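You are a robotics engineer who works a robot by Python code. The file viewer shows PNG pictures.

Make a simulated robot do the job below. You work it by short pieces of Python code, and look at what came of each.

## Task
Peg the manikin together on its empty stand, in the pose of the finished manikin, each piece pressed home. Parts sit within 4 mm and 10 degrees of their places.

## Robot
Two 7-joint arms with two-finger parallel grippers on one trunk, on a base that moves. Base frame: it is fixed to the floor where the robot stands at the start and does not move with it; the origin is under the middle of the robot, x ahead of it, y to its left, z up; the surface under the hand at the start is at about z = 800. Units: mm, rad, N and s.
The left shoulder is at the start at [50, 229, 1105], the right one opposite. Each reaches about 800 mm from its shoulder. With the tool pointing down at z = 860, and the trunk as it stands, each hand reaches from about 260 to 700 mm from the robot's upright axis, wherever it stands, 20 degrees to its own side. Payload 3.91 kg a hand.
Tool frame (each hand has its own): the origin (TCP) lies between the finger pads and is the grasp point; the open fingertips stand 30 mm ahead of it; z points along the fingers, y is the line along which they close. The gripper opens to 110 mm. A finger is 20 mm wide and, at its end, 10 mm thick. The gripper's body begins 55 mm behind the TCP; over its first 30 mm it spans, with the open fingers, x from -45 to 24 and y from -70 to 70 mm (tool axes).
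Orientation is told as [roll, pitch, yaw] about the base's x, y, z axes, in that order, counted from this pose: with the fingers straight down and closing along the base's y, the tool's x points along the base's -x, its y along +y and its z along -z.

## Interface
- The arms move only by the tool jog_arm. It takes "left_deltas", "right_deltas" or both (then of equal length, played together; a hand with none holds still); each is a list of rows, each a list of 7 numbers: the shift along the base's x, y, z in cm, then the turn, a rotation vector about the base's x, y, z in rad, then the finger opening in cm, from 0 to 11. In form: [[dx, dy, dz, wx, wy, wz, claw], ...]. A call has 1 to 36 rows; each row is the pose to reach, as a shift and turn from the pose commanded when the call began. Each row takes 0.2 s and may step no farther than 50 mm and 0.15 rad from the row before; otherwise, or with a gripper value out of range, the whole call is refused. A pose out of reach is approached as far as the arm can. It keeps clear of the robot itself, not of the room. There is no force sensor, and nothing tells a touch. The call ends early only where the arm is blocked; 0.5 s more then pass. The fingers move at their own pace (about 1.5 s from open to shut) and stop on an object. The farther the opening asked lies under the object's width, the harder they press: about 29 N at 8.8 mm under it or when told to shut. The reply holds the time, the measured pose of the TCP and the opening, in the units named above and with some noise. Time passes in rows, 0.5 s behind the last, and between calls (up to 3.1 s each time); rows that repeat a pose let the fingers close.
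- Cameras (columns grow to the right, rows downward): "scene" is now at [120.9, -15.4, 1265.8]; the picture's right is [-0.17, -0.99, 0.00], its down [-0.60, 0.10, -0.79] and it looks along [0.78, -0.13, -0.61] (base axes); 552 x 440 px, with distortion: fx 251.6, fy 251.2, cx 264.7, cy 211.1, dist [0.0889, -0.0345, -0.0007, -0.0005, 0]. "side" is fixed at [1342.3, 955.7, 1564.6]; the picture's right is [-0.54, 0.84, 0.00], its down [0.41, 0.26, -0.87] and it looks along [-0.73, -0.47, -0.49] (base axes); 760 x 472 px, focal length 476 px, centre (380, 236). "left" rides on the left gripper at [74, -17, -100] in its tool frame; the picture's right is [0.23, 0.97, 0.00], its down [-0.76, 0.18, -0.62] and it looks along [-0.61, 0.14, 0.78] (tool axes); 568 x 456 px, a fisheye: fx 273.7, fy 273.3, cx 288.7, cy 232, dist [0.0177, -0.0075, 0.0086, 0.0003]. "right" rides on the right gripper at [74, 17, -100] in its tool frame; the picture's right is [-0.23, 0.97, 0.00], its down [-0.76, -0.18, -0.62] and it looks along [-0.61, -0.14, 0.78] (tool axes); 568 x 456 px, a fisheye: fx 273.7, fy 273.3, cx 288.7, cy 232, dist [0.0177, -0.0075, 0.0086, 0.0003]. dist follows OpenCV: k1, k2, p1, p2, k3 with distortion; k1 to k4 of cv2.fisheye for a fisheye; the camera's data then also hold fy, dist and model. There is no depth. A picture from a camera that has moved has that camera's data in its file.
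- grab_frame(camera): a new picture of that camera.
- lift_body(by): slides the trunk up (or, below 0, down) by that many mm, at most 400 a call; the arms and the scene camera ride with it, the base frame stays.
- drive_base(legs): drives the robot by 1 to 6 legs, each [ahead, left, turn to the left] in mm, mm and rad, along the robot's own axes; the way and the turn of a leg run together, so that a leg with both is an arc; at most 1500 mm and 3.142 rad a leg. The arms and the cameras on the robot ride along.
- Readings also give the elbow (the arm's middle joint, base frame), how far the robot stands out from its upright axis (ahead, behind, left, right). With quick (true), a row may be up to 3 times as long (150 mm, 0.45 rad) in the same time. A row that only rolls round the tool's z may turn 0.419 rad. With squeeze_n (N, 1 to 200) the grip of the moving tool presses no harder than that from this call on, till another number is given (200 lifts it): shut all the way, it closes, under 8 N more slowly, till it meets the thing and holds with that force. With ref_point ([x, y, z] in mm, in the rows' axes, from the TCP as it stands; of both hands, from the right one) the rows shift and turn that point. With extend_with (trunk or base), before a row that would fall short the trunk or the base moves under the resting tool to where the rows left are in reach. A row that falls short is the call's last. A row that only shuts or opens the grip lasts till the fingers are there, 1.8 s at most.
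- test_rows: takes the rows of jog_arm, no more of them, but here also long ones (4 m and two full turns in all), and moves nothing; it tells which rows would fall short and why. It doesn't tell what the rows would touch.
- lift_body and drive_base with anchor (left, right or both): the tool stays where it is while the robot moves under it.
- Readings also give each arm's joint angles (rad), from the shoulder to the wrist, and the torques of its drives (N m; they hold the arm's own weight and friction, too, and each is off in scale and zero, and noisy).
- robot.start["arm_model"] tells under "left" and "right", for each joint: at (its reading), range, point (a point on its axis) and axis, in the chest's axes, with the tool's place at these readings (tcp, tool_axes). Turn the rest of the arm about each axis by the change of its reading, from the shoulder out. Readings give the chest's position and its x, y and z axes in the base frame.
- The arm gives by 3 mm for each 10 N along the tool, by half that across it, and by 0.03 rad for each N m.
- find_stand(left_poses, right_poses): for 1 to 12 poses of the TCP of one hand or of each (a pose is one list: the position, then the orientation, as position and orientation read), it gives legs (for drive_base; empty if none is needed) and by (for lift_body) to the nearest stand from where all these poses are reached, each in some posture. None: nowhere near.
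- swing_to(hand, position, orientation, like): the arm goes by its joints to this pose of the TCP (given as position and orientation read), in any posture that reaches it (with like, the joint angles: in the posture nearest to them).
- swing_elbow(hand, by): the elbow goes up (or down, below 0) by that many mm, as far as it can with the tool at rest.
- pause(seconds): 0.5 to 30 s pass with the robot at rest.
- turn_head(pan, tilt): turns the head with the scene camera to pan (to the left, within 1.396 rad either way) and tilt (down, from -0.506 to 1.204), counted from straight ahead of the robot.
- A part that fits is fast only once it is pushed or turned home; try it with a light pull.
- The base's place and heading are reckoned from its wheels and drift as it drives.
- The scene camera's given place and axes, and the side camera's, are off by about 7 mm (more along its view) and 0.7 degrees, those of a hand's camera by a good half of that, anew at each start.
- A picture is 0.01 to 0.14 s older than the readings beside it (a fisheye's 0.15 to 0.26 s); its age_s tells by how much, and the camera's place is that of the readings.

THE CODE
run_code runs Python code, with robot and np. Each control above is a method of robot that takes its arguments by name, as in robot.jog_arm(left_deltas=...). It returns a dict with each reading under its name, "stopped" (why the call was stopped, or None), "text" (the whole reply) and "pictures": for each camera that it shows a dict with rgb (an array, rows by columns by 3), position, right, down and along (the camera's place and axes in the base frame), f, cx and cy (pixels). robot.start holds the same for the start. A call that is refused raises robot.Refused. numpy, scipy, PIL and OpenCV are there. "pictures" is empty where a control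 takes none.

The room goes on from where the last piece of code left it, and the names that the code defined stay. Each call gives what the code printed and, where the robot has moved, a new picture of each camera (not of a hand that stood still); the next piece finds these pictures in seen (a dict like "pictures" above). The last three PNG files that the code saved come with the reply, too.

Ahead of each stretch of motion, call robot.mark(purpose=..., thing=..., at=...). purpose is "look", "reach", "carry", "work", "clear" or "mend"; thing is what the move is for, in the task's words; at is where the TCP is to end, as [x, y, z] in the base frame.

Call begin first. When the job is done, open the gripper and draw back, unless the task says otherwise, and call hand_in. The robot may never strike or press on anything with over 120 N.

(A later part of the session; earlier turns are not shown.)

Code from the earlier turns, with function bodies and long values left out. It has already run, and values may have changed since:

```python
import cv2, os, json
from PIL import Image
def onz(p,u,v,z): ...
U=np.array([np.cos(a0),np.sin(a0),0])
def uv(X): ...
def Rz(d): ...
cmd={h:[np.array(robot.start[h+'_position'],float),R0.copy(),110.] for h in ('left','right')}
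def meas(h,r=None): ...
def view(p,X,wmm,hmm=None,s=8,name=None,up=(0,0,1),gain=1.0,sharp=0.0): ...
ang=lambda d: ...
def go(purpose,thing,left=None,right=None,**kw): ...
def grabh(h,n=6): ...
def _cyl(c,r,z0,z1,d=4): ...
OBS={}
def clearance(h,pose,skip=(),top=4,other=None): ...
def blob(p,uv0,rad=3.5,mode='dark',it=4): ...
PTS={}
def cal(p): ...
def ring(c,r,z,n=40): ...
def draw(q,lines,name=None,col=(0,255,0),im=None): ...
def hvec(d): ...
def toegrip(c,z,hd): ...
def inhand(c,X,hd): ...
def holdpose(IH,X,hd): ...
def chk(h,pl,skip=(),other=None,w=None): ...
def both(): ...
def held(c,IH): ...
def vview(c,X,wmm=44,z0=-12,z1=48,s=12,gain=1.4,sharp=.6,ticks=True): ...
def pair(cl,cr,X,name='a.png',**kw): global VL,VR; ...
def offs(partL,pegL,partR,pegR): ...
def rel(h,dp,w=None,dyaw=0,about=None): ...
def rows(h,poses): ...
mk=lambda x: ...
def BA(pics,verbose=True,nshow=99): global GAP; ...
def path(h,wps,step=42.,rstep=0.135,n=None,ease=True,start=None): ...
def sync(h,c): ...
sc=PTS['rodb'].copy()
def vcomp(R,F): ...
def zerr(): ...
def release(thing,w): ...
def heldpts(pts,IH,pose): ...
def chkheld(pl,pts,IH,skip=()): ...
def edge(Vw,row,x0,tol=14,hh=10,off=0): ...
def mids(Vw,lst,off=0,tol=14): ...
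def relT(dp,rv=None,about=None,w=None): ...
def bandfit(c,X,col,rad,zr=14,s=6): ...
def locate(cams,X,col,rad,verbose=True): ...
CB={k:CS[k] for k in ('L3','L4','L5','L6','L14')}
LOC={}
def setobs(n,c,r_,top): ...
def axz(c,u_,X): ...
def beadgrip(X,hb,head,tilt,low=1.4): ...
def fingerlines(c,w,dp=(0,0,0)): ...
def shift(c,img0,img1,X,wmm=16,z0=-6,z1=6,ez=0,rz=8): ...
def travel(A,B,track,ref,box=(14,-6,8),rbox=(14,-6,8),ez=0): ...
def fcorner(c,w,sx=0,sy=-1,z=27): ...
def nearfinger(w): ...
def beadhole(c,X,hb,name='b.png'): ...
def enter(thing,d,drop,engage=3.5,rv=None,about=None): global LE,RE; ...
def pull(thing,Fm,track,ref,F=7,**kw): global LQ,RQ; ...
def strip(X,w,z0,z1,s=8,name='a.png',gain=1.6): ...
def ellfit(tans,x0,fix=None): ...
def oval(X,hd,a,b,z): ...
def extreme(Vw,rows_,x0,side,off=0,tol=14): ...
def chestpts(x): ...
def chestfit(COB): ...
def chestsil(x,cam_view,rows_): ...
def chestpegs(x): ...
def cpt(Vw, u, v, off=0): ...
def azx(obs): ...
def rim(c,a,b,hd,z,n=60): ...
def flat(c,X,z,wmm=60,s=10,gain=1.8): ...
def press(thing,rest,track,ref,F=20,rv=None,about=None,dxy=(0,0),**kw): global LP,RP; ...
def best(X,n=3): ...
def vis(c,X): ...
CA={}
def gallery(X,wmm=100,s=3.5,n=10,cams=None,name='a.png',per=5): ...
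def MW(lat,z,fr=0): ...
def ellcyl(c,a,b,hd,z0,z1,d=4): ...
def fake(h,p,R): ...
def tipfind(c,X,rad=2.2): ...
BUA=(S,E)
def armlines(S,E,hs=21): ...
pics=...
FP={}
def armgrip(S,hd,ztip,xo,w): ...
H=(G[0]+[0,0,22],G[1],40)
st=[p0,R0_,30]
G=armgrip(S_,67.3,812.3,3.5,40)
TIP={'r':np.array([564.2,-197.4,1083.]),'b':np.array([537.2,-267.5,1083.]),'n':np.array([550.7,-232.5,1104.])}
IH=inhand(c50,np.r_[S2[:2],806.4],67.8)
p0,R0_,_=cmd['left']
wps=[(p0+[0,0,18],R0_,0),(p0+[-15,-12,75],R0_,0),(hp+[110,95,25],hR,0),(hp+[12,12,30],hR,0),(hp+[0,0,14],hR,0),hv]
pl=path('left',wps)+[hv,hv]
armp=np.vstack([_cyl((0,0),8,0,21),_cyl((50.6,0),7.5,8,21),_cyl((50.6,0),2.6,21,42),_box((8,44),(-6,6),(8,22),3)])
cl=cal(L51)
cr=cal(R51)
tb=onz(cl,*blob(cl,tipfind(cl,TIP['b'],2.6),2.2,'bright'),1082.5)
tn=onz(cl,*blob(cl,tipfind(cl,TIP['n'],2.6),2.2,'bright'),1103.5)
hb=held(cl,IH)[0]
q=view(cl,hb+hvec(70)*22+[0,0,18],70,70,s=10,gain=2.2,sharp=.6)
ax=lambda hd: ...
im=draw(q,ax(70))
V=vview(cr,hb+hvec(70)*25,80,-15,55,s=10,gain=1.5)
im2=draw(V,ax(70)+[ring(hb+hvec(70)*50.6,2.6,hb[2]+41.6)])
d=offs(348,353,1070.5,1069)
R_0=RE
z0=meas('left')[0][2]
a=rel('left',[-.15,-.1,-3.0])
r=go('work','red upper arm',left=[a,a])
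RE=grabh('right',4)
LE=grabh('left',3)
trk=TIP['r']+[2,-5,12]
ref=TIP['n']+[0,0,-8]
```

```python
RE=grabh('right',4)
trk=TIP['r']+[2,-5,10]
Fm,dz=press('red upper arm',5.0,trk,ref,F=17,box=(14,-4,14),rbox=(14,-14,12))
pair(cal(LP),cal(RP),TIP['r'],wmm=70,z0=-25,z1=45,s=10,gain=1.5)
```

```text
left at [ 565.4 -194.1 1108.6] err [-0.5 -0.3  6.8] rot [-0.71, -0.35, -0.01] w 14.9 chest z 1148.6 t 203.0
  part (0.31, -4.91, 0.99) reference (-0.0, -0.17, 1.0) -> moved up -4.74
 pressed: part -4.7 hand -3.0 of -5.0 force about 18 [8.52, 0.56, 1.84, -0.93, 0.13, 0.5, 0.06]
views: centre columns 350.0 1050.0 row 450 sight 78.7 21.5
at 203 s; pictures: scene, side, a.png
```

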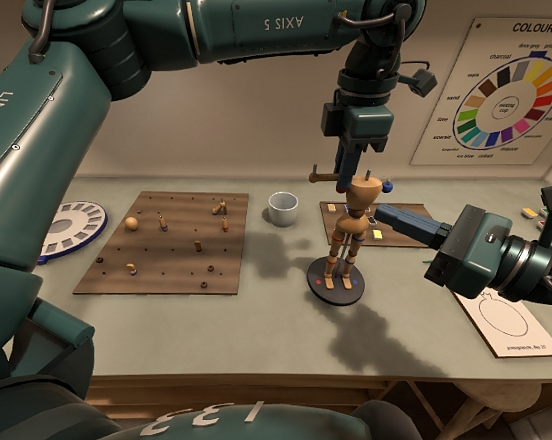

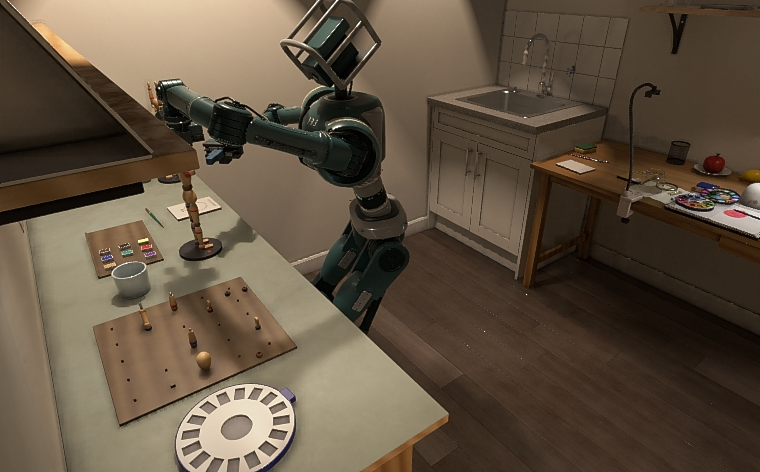

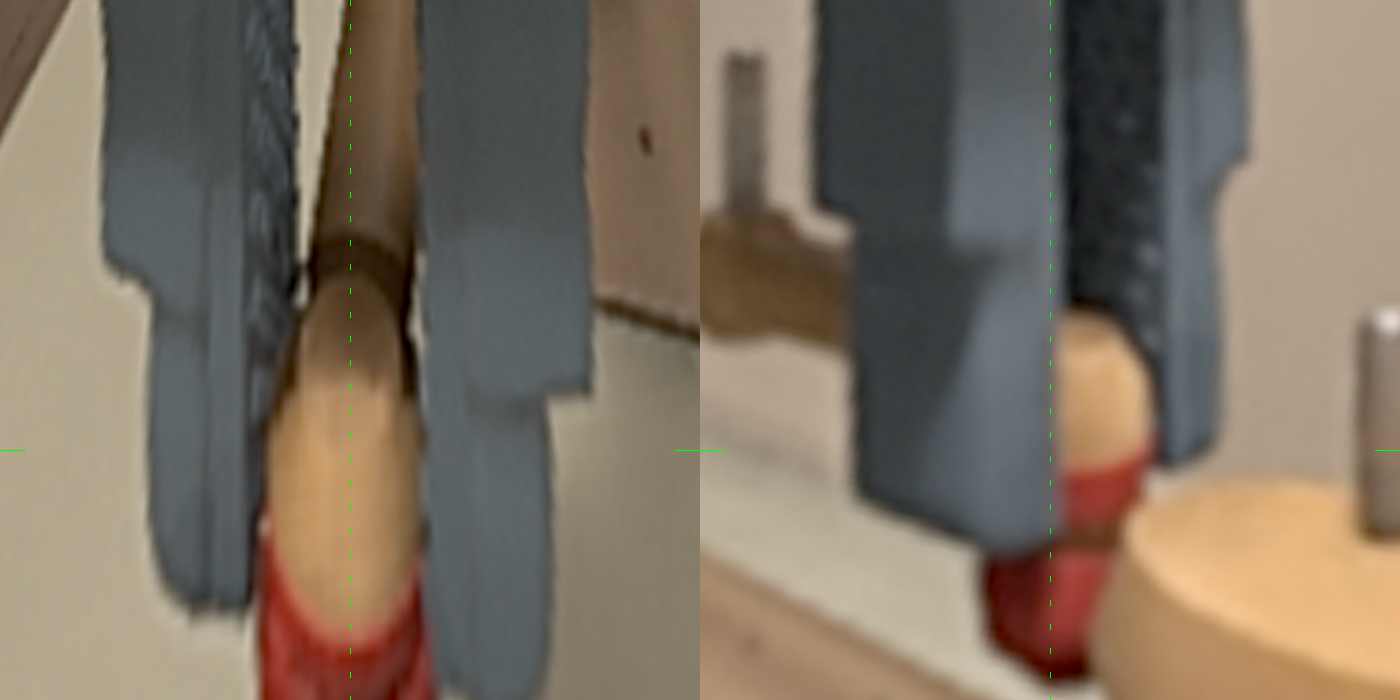

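```python
trk=TIP['r']+[2,-5,5]
up=pull('red upper arm',23,trk,ref,F=8,box=(14,-4,14),rbox=(14,-14,12))
strip(TIP['r']+[5,12,0],70,-25,45,s=6)
```

```text
left at [ 565.7 -194.4 1108.8] err [-0.2 -0.6 -2.3] rot [-0.14, -0.13, -0.13] w 14.9 chest z 1149.7 t 203.9
 pull: hand rose 0.2 [16.57, 2.38, 6.57, -2.99, -0.18, 0.64, 0.14]
  part (-0.47, 0.21, 1.0) reference (-0.62, 0.05, 1.0) -> moved up 0.16
at 204 s; pictures: scene, side, a.png
```

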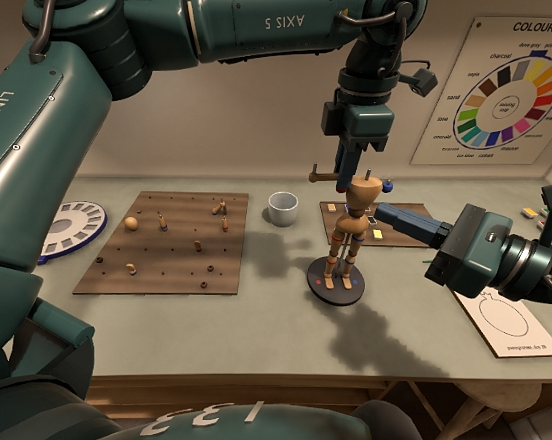

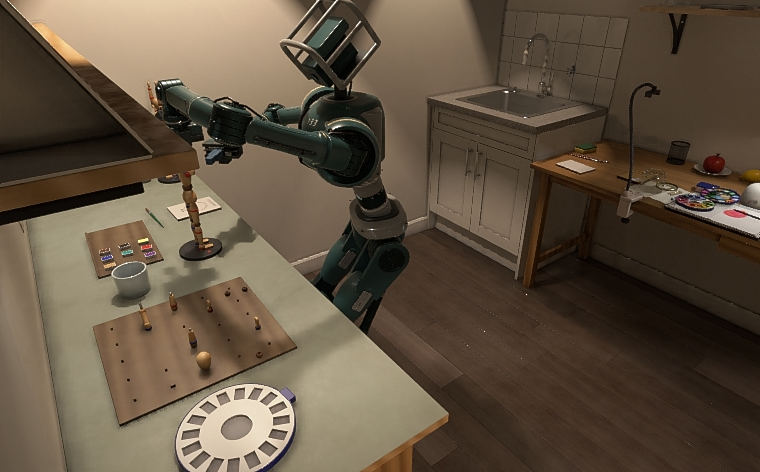

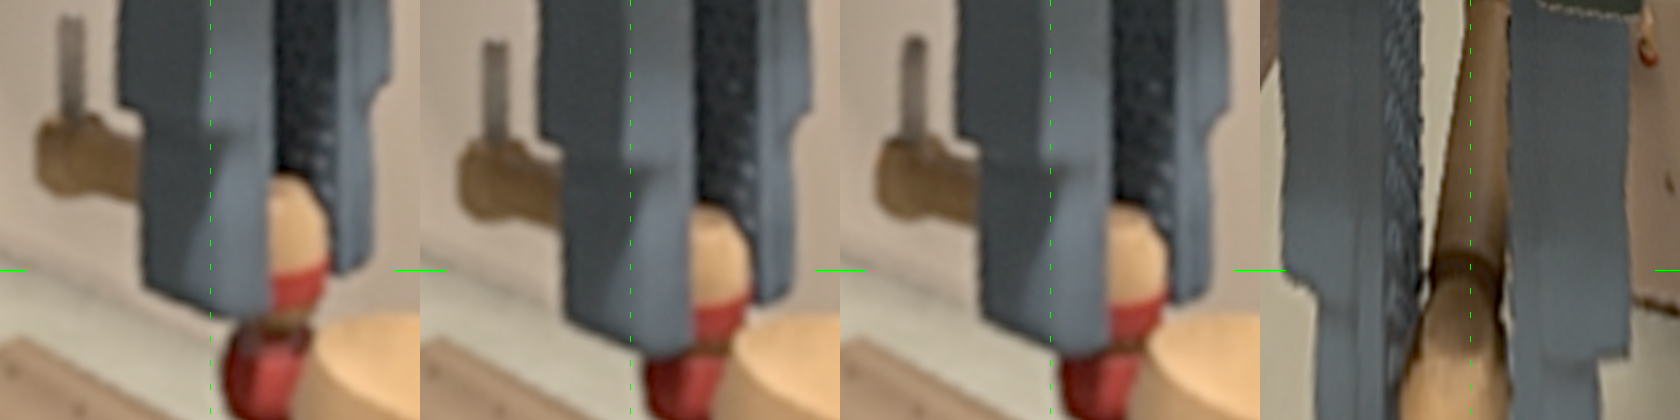

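```python
RS=TIP['r']-[0,0,8.5]
OBS['ruaS']=armp@Rz(70).T+RS
Sb=locate({k:CB[k] for k in ('L37','L39','L19','L18','L14','L15')},LOC['bua'],'blue',8.1)
Eb=BUA[1];hdb=ang(Sb-Eb);print(hdb,np.linalg.norm((Sb-Eb)[:2]))
G=armgrip(Sb,hdb,812.3,-3.5,40);H=(G[0]+[0,0,22],G[1],40)
p0,R0_,_=cmd['left'];st=[p0,R0_,34]
wps=[(p0+[0,0,48],R0_,36),(p0+[70,35,45],R0_,40),(H[0]+[-45,-30,115],H[1],40),(H[0]+[0,0,40],H[1],40),H]
pl=path('left',wps,start=st)+[H,H]
print(len(pl),chk('left',pl,skip=('ruaS','bua','buae'),other=cmd['right']),chk('left',pl[1:]),clearance('left',G))
```

```text
Traceback (most recent call last):
  File "code121", line 3, in <module>
    Sb=locate({k:CB[k] for k in ('L37','L39','L19','L18','L14','L15')},LOC['bua'],'blue',8.1)
  File "code52", line 31, in locate
    if verbose: print(uv(X),[(k,ang(f['a']),round(f['w'],1)) for k,f in fs],s.fun.round(1))
                      ~~^^^
  File "code4", line 6, in uv
    def uv(X): X=np.array(X); return np.array([X@U,X@V,X[2]])
                                                   ~^~
ValueError: matmul: Input operand 1 does not have enough dimensions (has 0, gufunc core with signature (n?,k),(k,m?)->(n?,m?) requires 1)
at 204 s; pictures: none, as the robot has not moved
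```

```python
V=np.array([-U[1],U[0],0.]);print(U,V,uv(np.r_[sc[:2],0]))
Sb=locate({k:CB[k] for k in ('L37','L39','L19','L18','L14','L15')},LOC['bua'],'blue',8.1)
Eb=BUA[1];hdb=ang(Sb-Eb);print(hdb,np.linalg.norm((Sb-Eb)[:2]))
G=armgrip(Sb,hdb,812.3,-3.5,40);H=(G[0]+[0,0,22],G[1],40)
p0,R0_,_=cmd['left'];st=[p0,R0_,34]
wps=[(p0+[0,0,48],R0_,36),(p0+[70,35,45],R0_,40),(H[0]+[-45,-30,115],H[1],40),(H[0]+[0,0,40],H[1],40),H]
pl=path('left',wps,start=st)+[H,H]
print(len(pl),chk('left',pl,skip=('ruaS','bua','buae'),other=cmd['right']),chk('left',pl[1:]),clearance('left',G))
```

```text
[ 0.9 -0.4  0. ] [0.4 0.9 0. ] [597.4 -19.6   0. ]
[831.4 295.8 813.3] [('L14', -84.3, np.float64(14.8)), ('L15', -83.4, np.float64(15.0))] [ 0.3  0.  -0.3 -0. ]
64.4 25.59788437596767
18 [(27.0, 0, 'fingers', 'chestS'), (39.2, 15, 'fingers', 'rfore'), (39.2, 16, 'fingers', 'rfore'), (39.2, 17, 'fingers', 'rfore')] [(11.3, 1, 'fingers', 'ruaS'), (12.4, 14, 'fingers', 'bua'), (12.4, 15, 'fingers', 'bua'), (12.4, 16, 'fingers', 'bua')] [(6.3, 'fingers', 'board level'), (11.6, 'fingers', 'bua'), (16.1, 'fingers', 'buae'), (19.3, 'body', 'buae')]
at 204 s; pictures: none, as the robot has not moved
```

```python
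release('red upper arm',34)
L52,R52=both()
r=go('reach','blue upper arm',left=pl)
L53,R53=both();c53=cal(L53)
q=view(c53,np.r_[(Sb+Eb)[:2]/2,835],70,70,s=10,gain=1.5,sharp=.6)
Sb=np.r_[Sb[:2],827.3]
im=draw(q,armlines(Sb,Eb))
Vr=vview(cal(R53),MW(40,1090),130,-35,35,s=10,gain=1.3)
Image.fromarray(np.hstack([im,Vr['im']])).save('a.png')
```

```text
left at [ 565.6 -193.1 1112.5] err [-0.3  0.7  1.4] rot [-0.14, -0.13, -0.13] w 33.8 chest z 1149.8 t 204.7
 hand sprang by 3.7
left at [880.3 -25.5 865.6] err [-0.4 -0.5  1.3] rot [-0.1, -0.21, 0.0] w 40.0 chest z 1150.5 t 208.4
at 208 s; pictures: scene, left, side, a.png
```

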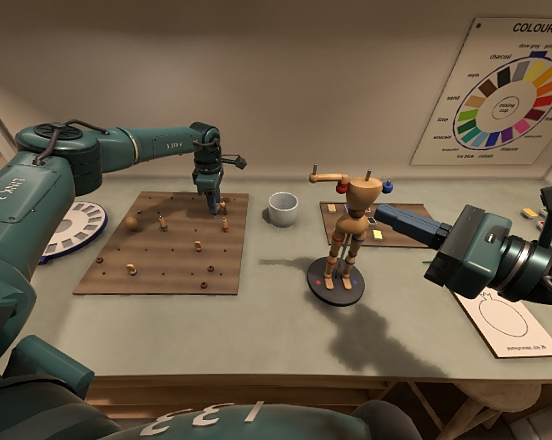

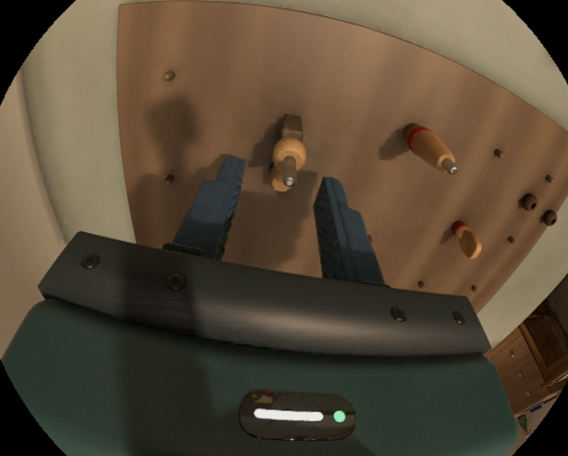

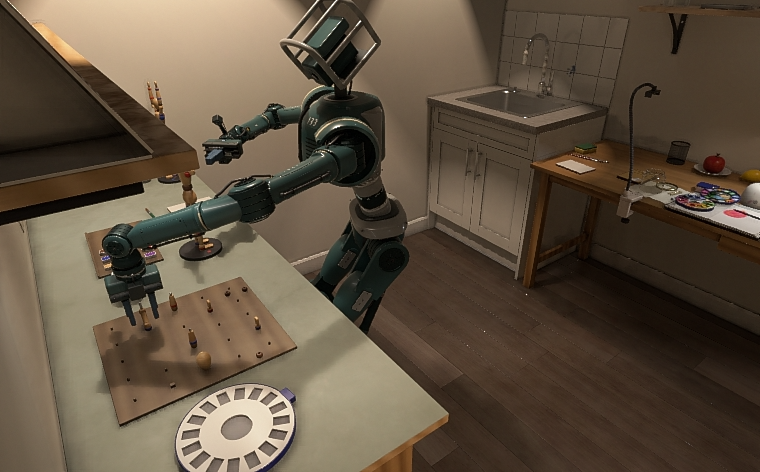

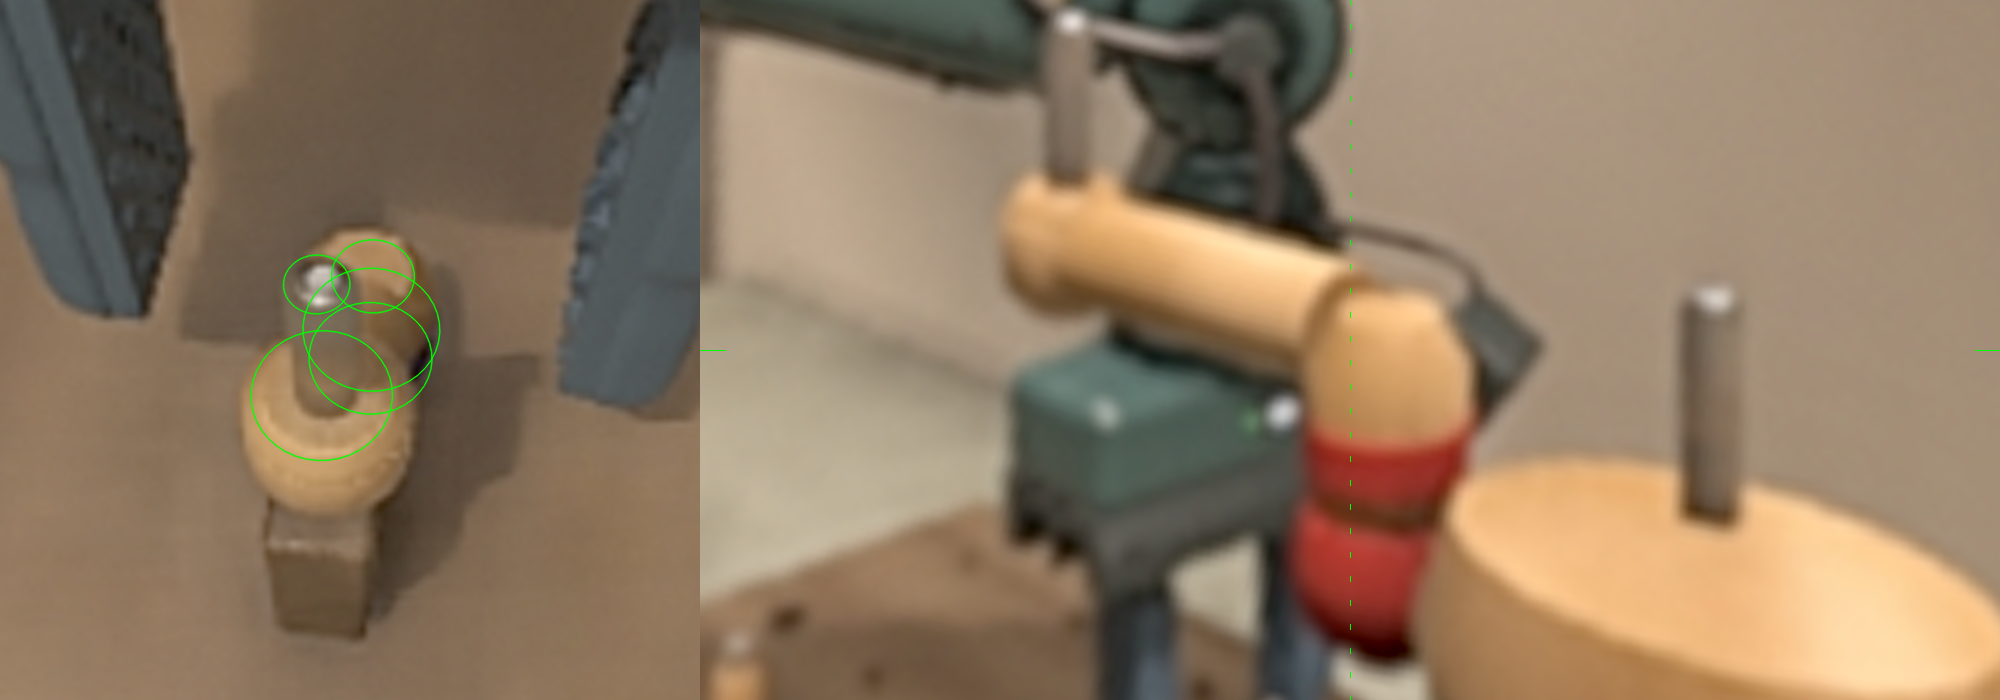

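```python
CB['L53']=c53
S_=onz(q,365,270,827.3);E_=onz(q,320,279,873.0);K_=onz(q,326,392,853);print(S_-Sb,E_-Eb,K_-Eb,ang(S_-E_),np.linalg.norm((S_-E_)[:2]))
hdb=ang(S_-E_)
G=armgrip(S_,hdb,812.3,-3.5,40)
dp=G[0]-c53['tcp'];dy=hdb-ang(-c53['Rt'][:,0]);print(dp,dy)
a=rel('left',dp,w=28,dyaw=dy)
r=go('reach','blue upper arm',left=[rel('left',dp*[1,1,.55],w=32,dyaw=dy),a,a,(a[0],a[1],0)])
L54=grabh('left');c54=cal(L54)
q=view(c54,np.r_[(Sb+Eb)[:2]/2,835],70,70,s=10,gain=1.8,sharp=.6);draw(q,armlines(S_,E_),'a.png');print(c54['tcp']-G[0])
```

```text
[-0.6  0.9  0. ] [ 0.4  0.3 -0. ] [  0.4   0.1 -20. ] 66.8 25.689726286379557
[ -0.5   0.7 -22.6] 2.3999999999999915
left at [880.5 -25.  842.1] err [ 0.3 -0.7  0.4] rot [-0.11, -0.26, -0.11] w 15.1 chest z 1150.5 t 209.9
[ 0.5  0.5 -0.6]
at 210 s; pictures: scene, left, side, a.png
```

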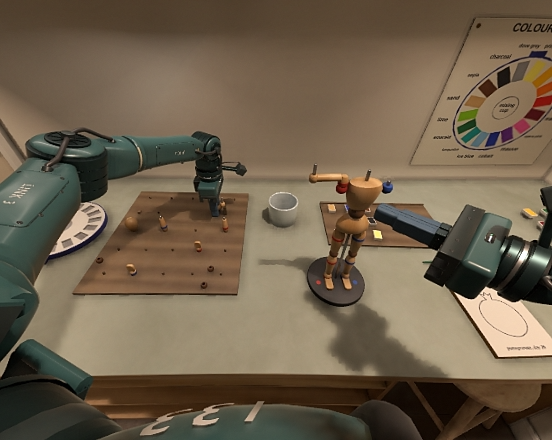

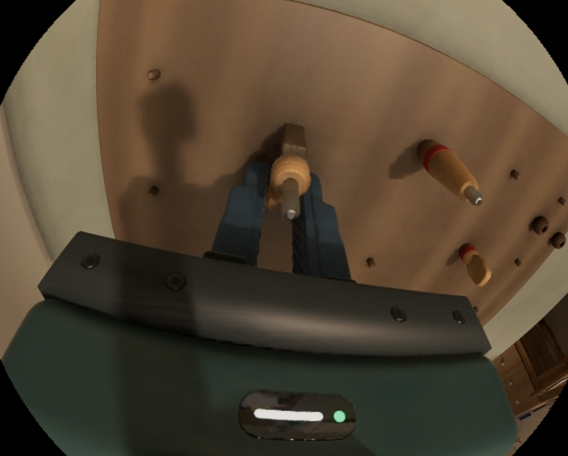

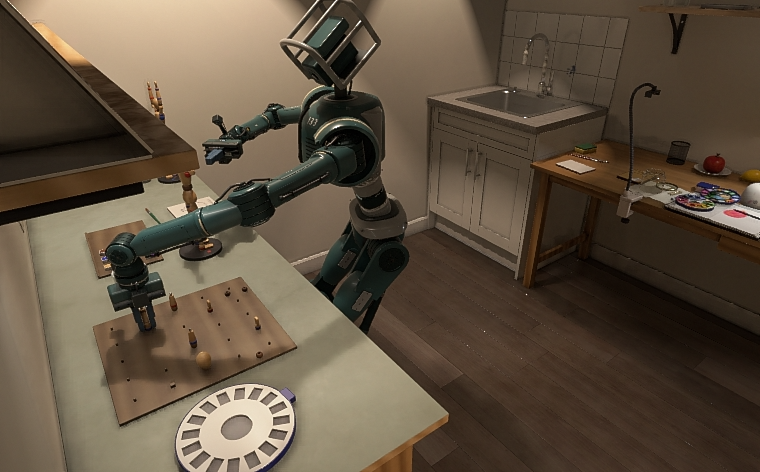

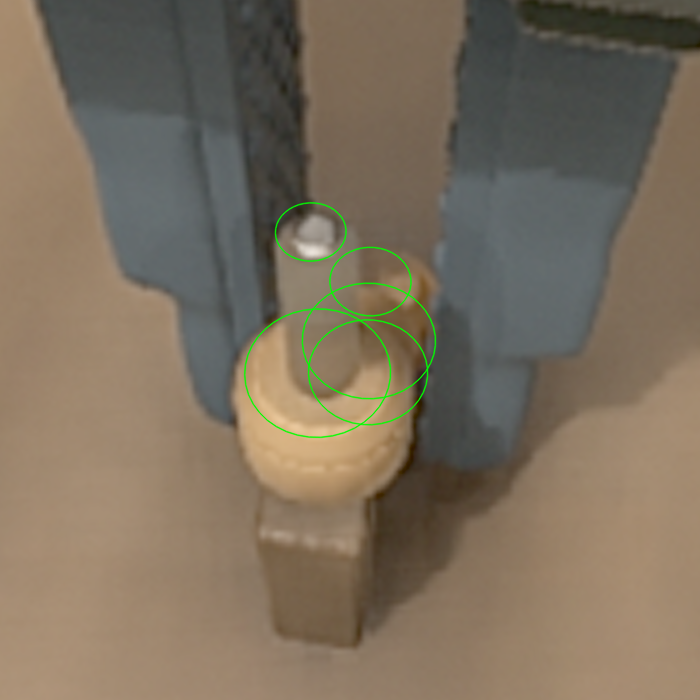

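```python
E2=onz(q,315,233,873.0);et=c54['Rt'].T@(E2-c54['tcp']);print('elbow in hand',et)
St=np.array([-3.5,0,et[2]+66.6]);St[0]=et[0]-25.9
yaw_in=np.degrees(np.arctan2(et[1],25.9));print('socket in hand',St,yaw_in)
Sw=c54['tcp']+c54['Rt']@St
IH=inhand(c54,Sw,ang(Sw-E2));print(IH[0],ang(Sw-E2))
hp,hR=holdpose(IH,TIP['b']+[0,0,11],70.0);hv=(hp,hR,0)
p0,R0_,_=cmd['left']
wps=[(p0+[0,0,18],R0_,0),(p0+[-12,-12,80],R0_,0),(hp+[130,40,15],hR,0),(hp+[14,2,30],hR,0),(hp+[0,0,14],hR,0),hv]
pl=path('left',wps)+[hv,hv]
barmp=np.vstack([_cyl((0,0),8,0,21),_cyl((-26,0),7.5,34,47),_cyl((-26,0),2.6,47,67)]+[_cyl((-t*26,0),6,12+t*24,18+t*24) for t in np.linspace(.2,.9,6)])
print(len(pl),chk('left',pl,skip=('bua','buae'),other=cmd['right'],w=15),chkheld(pl,barmp,IH,skip=('bua','buae')))
r=go('carry','blue upper arm',left=pl)
for k in ('bua','buae'): OBS.pop(k)
OBS['post']=_cyl(Eb,7,806,841)
L55,R55=both();cl=cal(L55);cr=cal(R55)
pair(cl,cr,TIP['b'],wmm=70,z0=-35,z1=45,s=10,gain=1.5);print(held(cl,IH))
```

```text
elbow in hand [ 22.9  -0.3 -31.3]
socket in hand [-3.   0.  35.3] -0.5747620088061419
[-3.   0.  35.3] 66.7
19 [(13.9, 16, 'fingers', 'chestS'), (13.9, 17, 'fingers', 'chestS'), (13.9, 18, 'fingers', 'chestS'), (17.4, 15, 'fingers', 'chestS')] [(8.5, 16, 'chestS'), (8.5, 17, 'chestS'), (8.5, 18, 'chestS'), (12.0, 15, 'chestS')]
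left at [ 537.6 -270.8 1130.4] err [ 1.5 -0.5  1.1] rot [0.1, -0.12, -0.35] w 15.1 chest z 1148.8 t 213.9
views: centre columns 350.0 1050.0 row 450 sight 79.5 1.6
(array([ 538.5, -267.4, 1094.6]), 69.7)
at 214 s; pictures: scene, left, side, a.png
```

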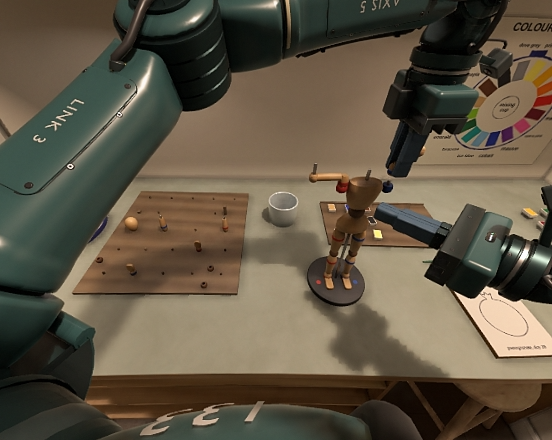

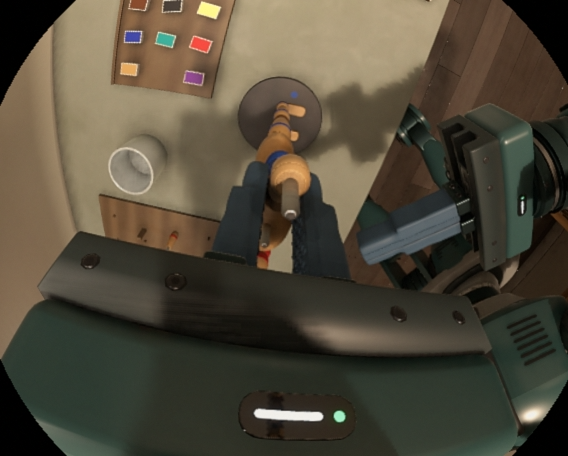

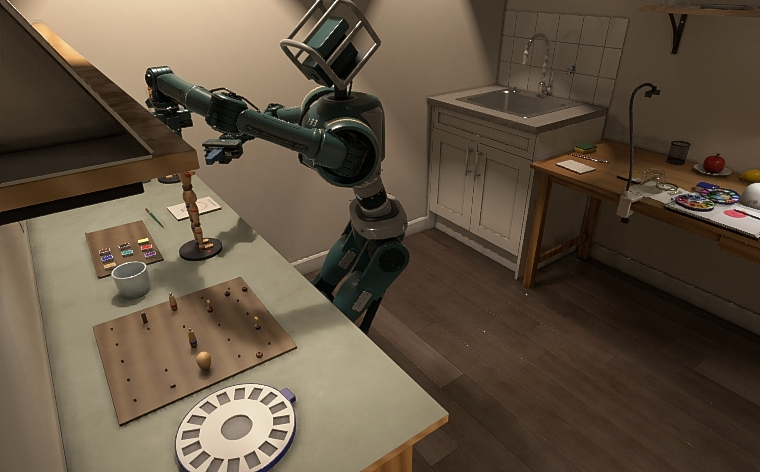

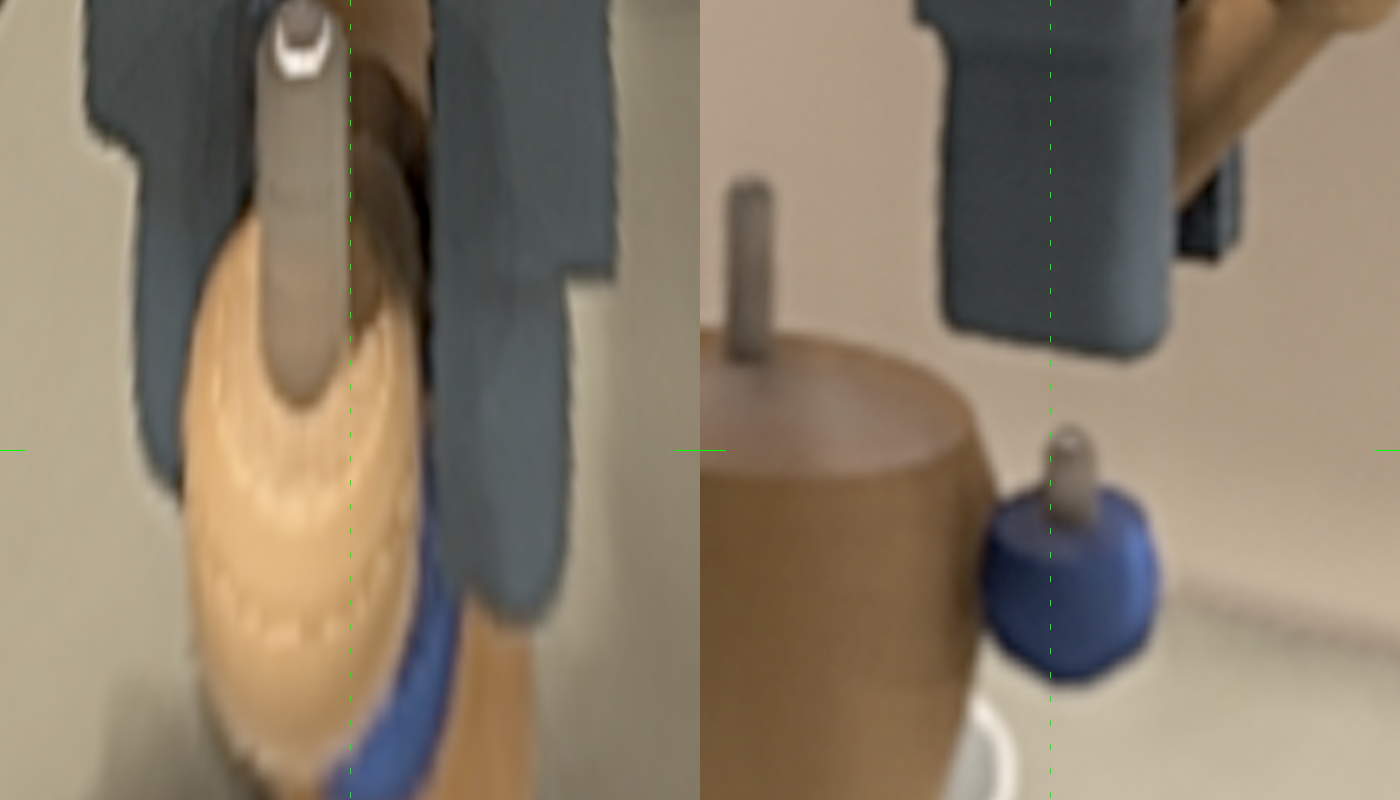

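```python
hb=held(cl,IH)[0]
tn=onz(cl,*blob(cl,(263.5,245),2.2,'bright'),1103.8);print('neck tip in left camera',tn,'-> blue peg',tn-37.5*hvec(69.3))
print('ball right edge',edge(VL,620,461,10),edge(VL,660,459,10),edge(VL,700,452,10))
q=view(cl,hb-[0,0,10],60,60,s=12,gain=2.0,sharp=.6)
bp=tn-37.5*hvec(69.3)
im=draw(q,[ring(bp,9.3,1068),ring(bp,7,1062),ring(tn,2.6,1103.8),ring(tn,2.6,1085.7),ring(hb,8,hb[2]+8),ring(hb-25.9*hvec(69.7),2.6,hb[2]+66.6)])
V2=vview(cr,TIP['b'],100,-20,85,s=9,gain=1.6)
def fing(c,w):
    L_=[]
    for s_ in (1,-1):
        for y in (w/2,w/2+10):
            L_.append(np.array([[-10,s_*y,0],[-10,s_*y,30],[10,s_*y,30],[10,s_*y,0]])@c['Rt'].T+c['tcp'])
    return L_
im2=draw(V2,fing(cl,15.1)+[ring(hb,8,hb[2]+5),ring(hb-25.9*hvec(69.7),2.6,hb[2]+66.6),ring(hb-25.9*hvec(69.7),2.6,hb[2]+47),ring(bp,2.6,1083),ring(bp,9.3,1068),ring(tn,2.6,1103.8)])
Image.fromarray(im).save('a.png');Image.fromarray(im2).save('b.png')
```

```text
neck tip in left camera [ 553.1 -232.4 1103.8] -> blue peg [ 539.9 -267.5 1103.8]
ball right edge 460.94324048486203 456.037835373002 449.74399397561774
at 214 s; pictures: a.png, b.png
```

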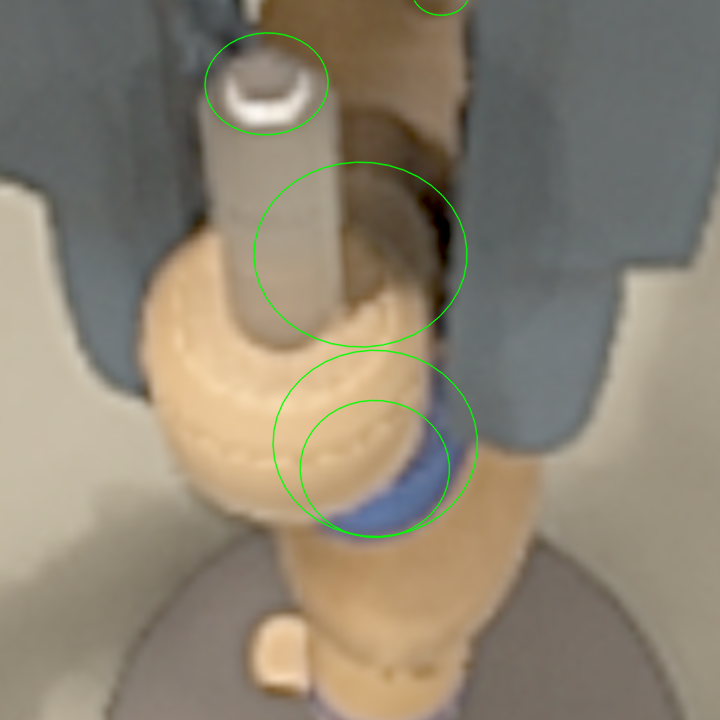

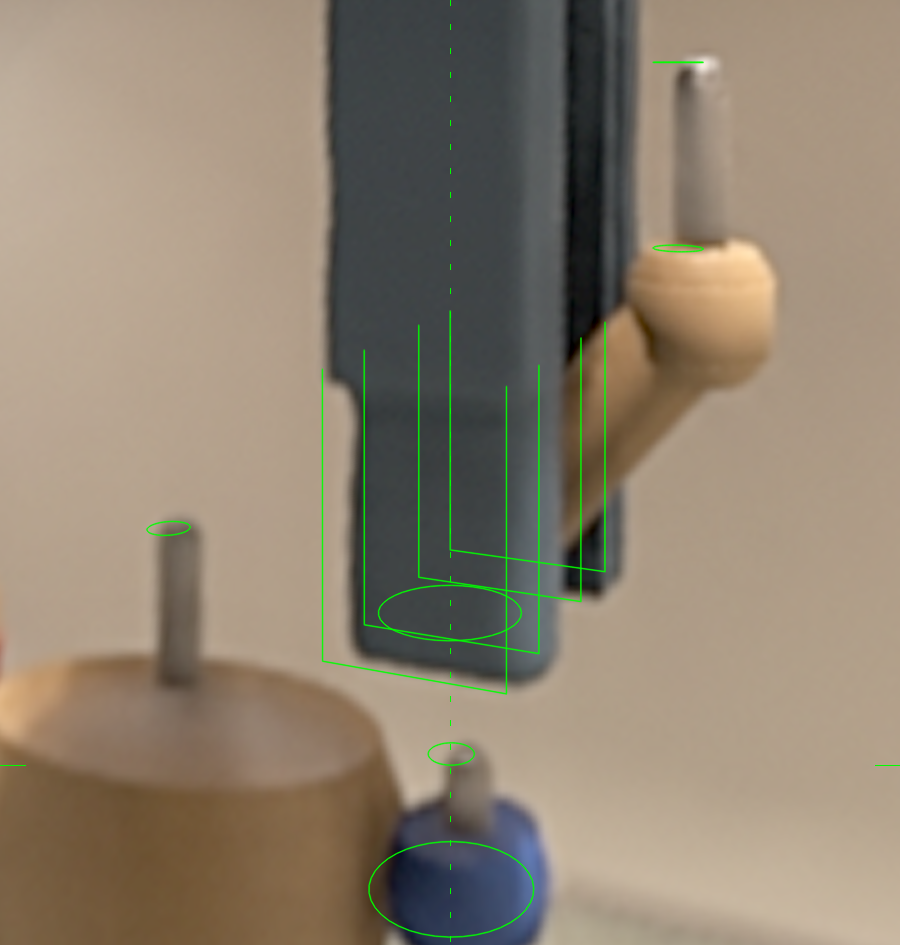

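```python
d=offs(362,368.5,469.3,469);print(d)
e=enter('blue upper arm',d,11.4,engage=3.5)
trk=TIP['b']-25.9*hvec(69.7)+[0,0,50];ref=TIP['n']+[0,0,-8]
a_=shift(cr,R55['rgb'],RE['rgb'],trk,16,-6,20,ez=-14);b_=shift(cr,R55['rgb'],RE['rgb'],ref,14,-14,12,rz=4);print(a_,b_)
pair(cal(LE),cal(RE),TIP['b'],wmm=70,z0=-35,z1=45,s=10,gain=1.5)
```

```text
[-0.7 -0.   0. ]
left at [ 536.5 -269.5 1115.5] err [-0.2  0.7  1.1] rot [0.1, -0.12, -0.35] w 15.1 chest z 1148.8 t 215.1
 entry lag [-1.8  1.3  0. ] [15.13, 3.09, 5.34, -2.69, -0.07, 0.19, 0.04]
(-0.59, -14.58, 0.99) (-0.14, -0.01, 1.0)
views: centre columns 350.0 1050.0 row 450 sight 79.0 1.6
at 215 s; pictures: scene, left, side, a.png
```

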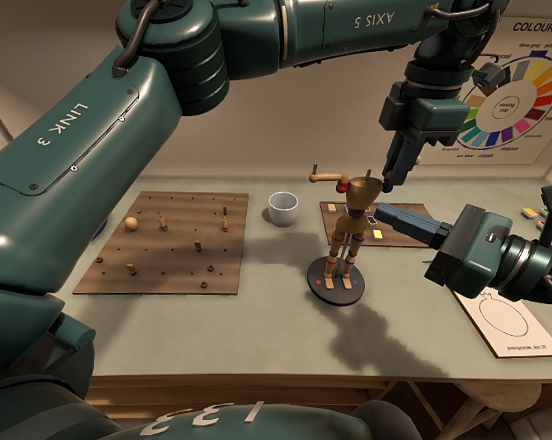

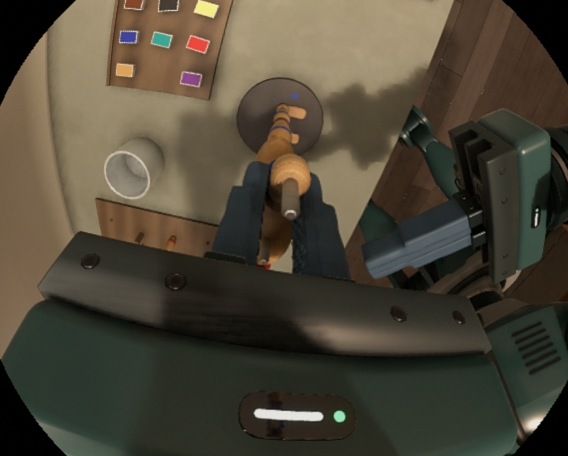

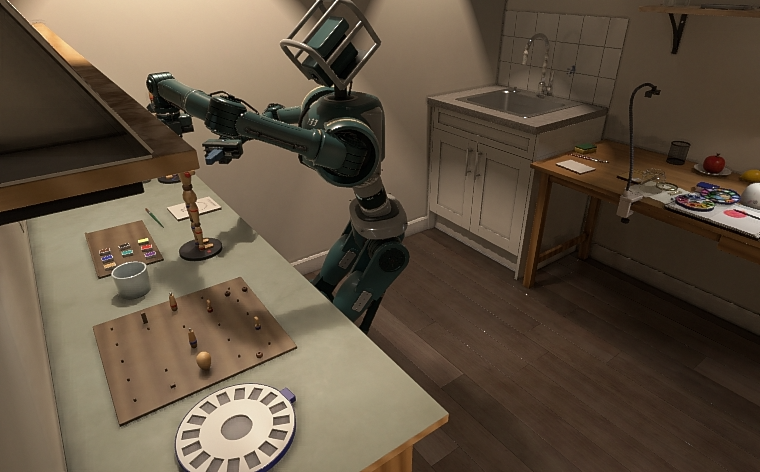

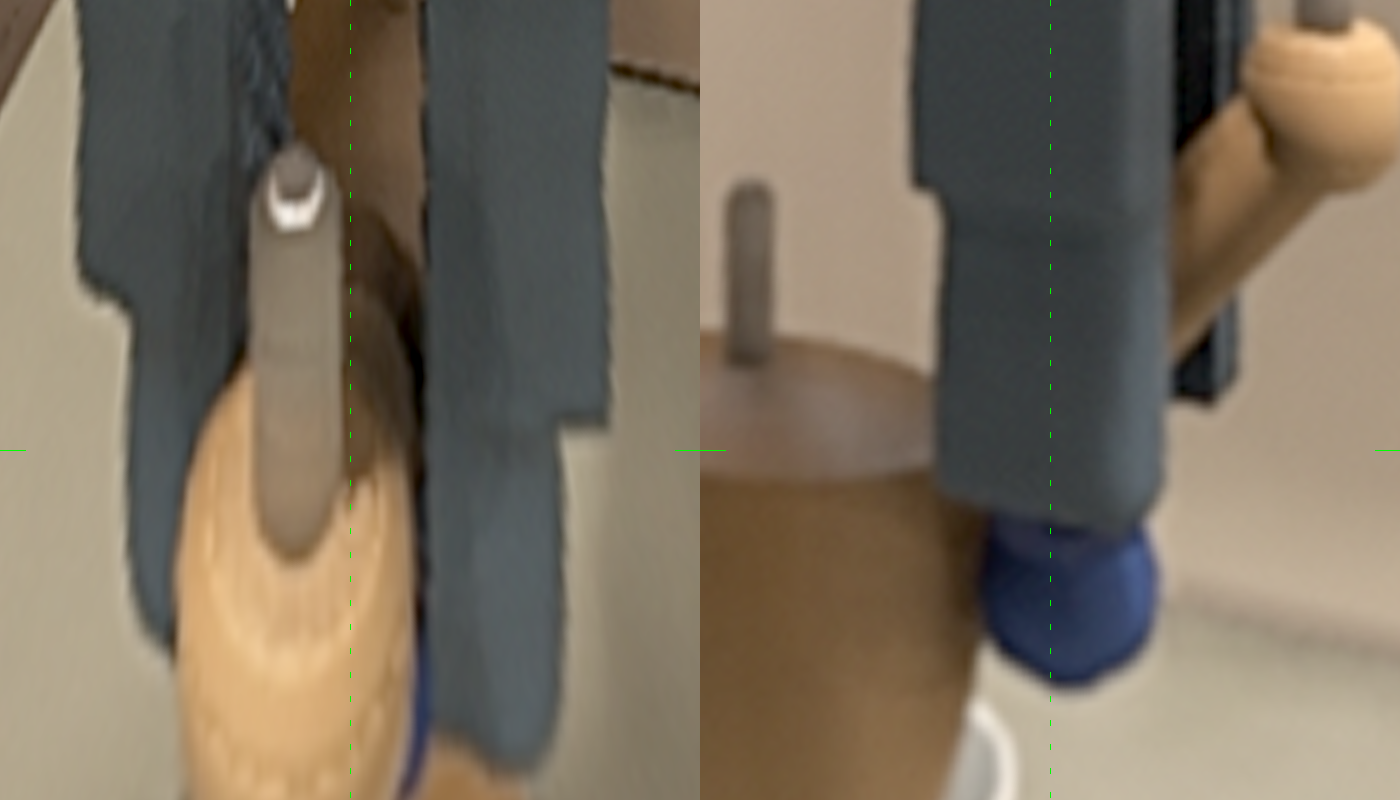

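```python
trk=TIP['b']-25.9*hvec(69.7)+[0,0,38]
Fm,dz=press('blue upper arm',5.2,trk,ref,F=19,box=(16,-6,20),rbox=(14,-14,12))
pair(cal(LP),cal(RP),TIP['b'],wmm=80,z0=-35,z1=65,s=8,gain=1.5)
```

```text
left at [ 536.3 -269.8 1108.9] err [-0.4  0.4  5.4] rot [-0.08, -0.11, -0.23] w 15.1 chest z 1149.0 t 216.0
  part (1.01, -5.85, 0.99) reference (0.94, -0.44, 0.99) -> moved up -5.41
 pressed: part -5.4 hand -6.6 of -5.2 force about 18 [11.03, 1.1, 2.39, -1.66, 0.08, 0.44, 0.1]
views: centre columns 320.0 960.0 row 520 sight 78.2 1.4
at 216 s; pictures: scene, left, side, a.png
```

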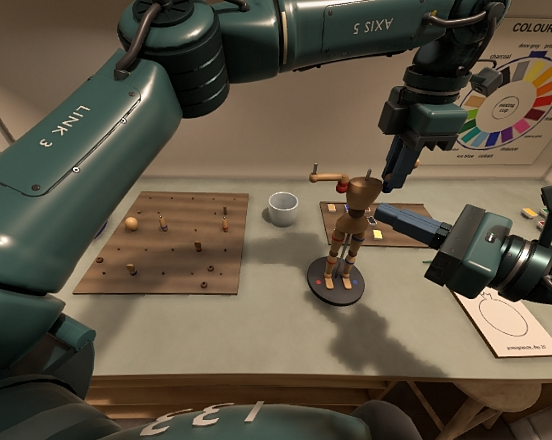

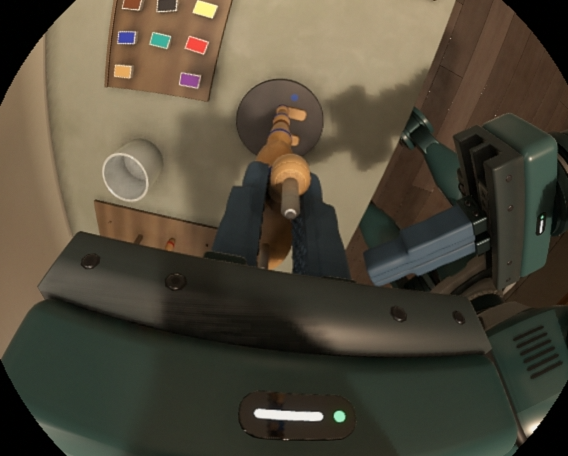

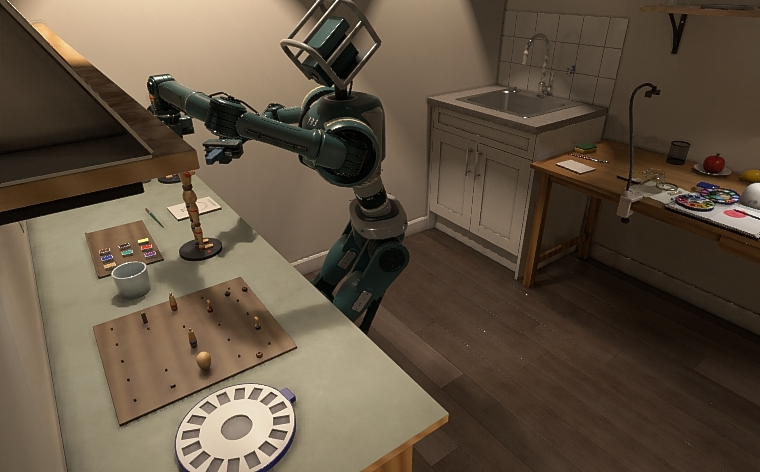

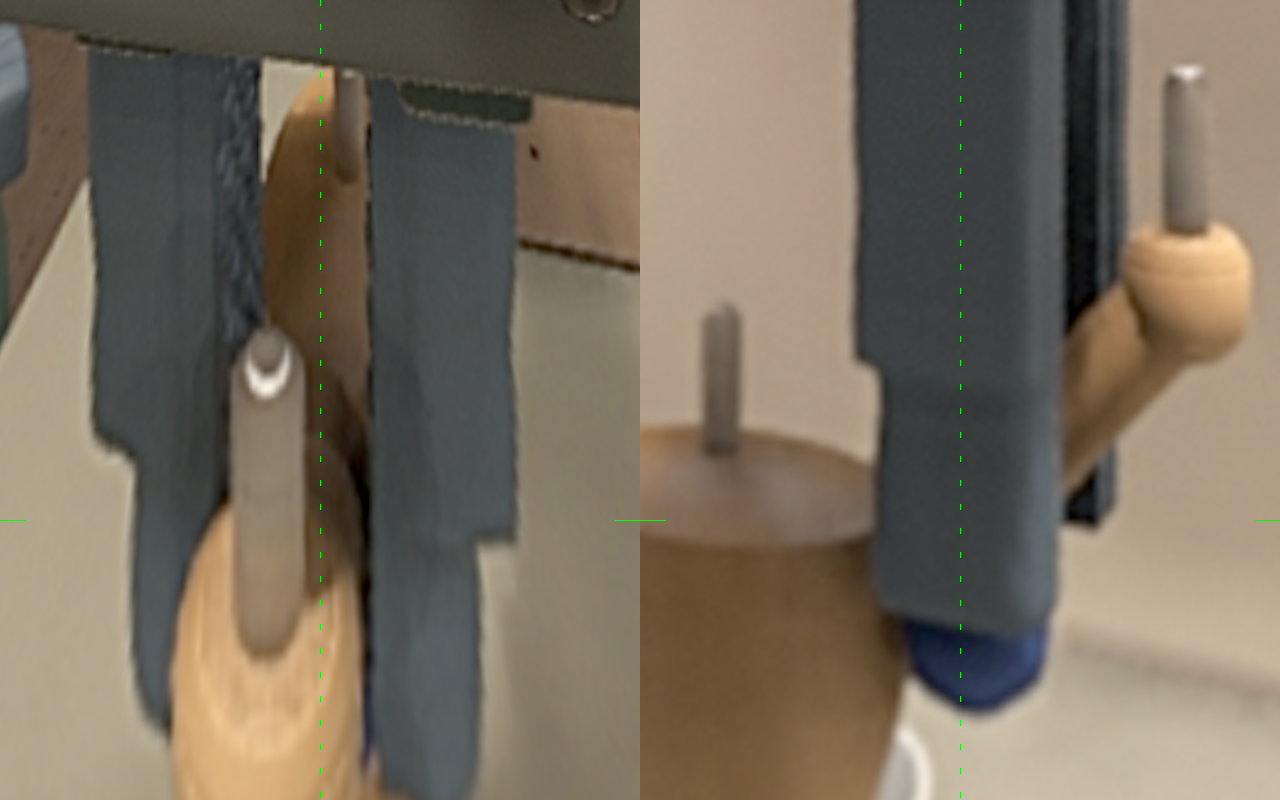

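```python
trk=TIP['b']-25.9*hvec(69.7)+[0,0,33]
up=pull('blue upper arm',18,trk,ref,F=8,box=(16,-6,20),rbox=(14,-14,12))
```

```text
left at [ 536.8 -269.6 1109.1] err [ 0.1  0.6 -2.2] rot [0.14, -0.01, -0.29] w 15.1 chest z 1148.7 t 216.9
 pull: hand rose 0.2 [18.02, 2.59, 6.14, -3.89, -0.26, 0.3, 0.05]
  part (-0.79, 0.64, 0.99) reference (-1.08, 0.43, 1.0) -> moved up 0.21
at 217 s; pictures: scene, side
```

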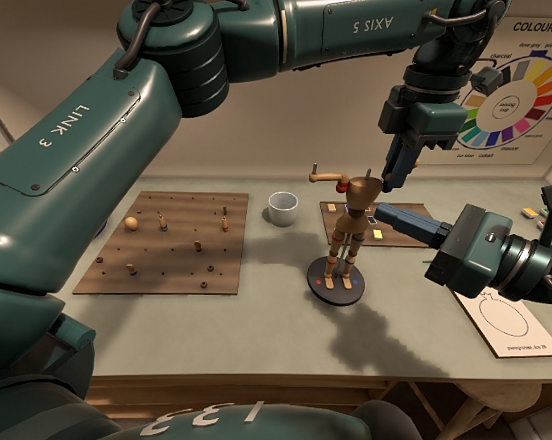

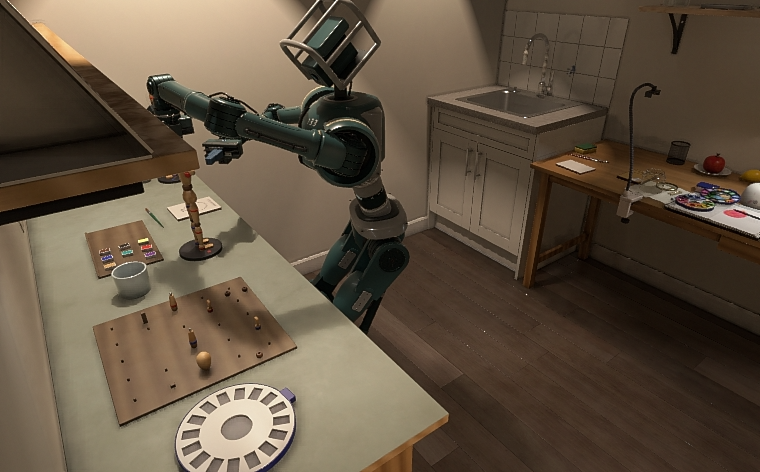

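```python
for k in ('L49','L50','L53','L54'): CA[k]=cal(globals()[k])
rows_=[]
for b in ('s1','s2','s3'):
    X=np.r_[PTS[b][:2],812.];ks=[k for k in sorted(CA,key=lambda k:np.linalg.norm(CA[k]['position']-X)) if vis(CA[k],X)][:7];ims=[]
    for k in ks:
        im=view(CA[k],X,28,28,s=9,gain=1.6,sharp=.6)['rgb'].copy();a=X-CA[k]['position']
        cv2.putText(im,f"{b} {k} d{np.linalg.norm(a):.0f} az{ang(a):.0f} el{np.degrees(np.arctan2(-a[2],np.hypot(a[0],a[1]))):.0f}",(3,14),0,.5,(0,255,0),1);ims.append(im)
    rows_.append(np.hstack(ims))
Image.fromarray(np.vstack(rows_)).save('a.png')
ims=[]
for k in ('MA','MB'):
    ims.append(np.hstack([view(pics[k],X_,36,36,s=9,gain=1.6,sharp=.6)['rgb'] for X_ in (np.r_[FP['head'][:2],1093.],FP['bel'],FP['rel'])]))
Image.fromarray(np.vstack(ims)).save('b.png')
```

```text
at 217 s; pictures: a.png, b.png
```

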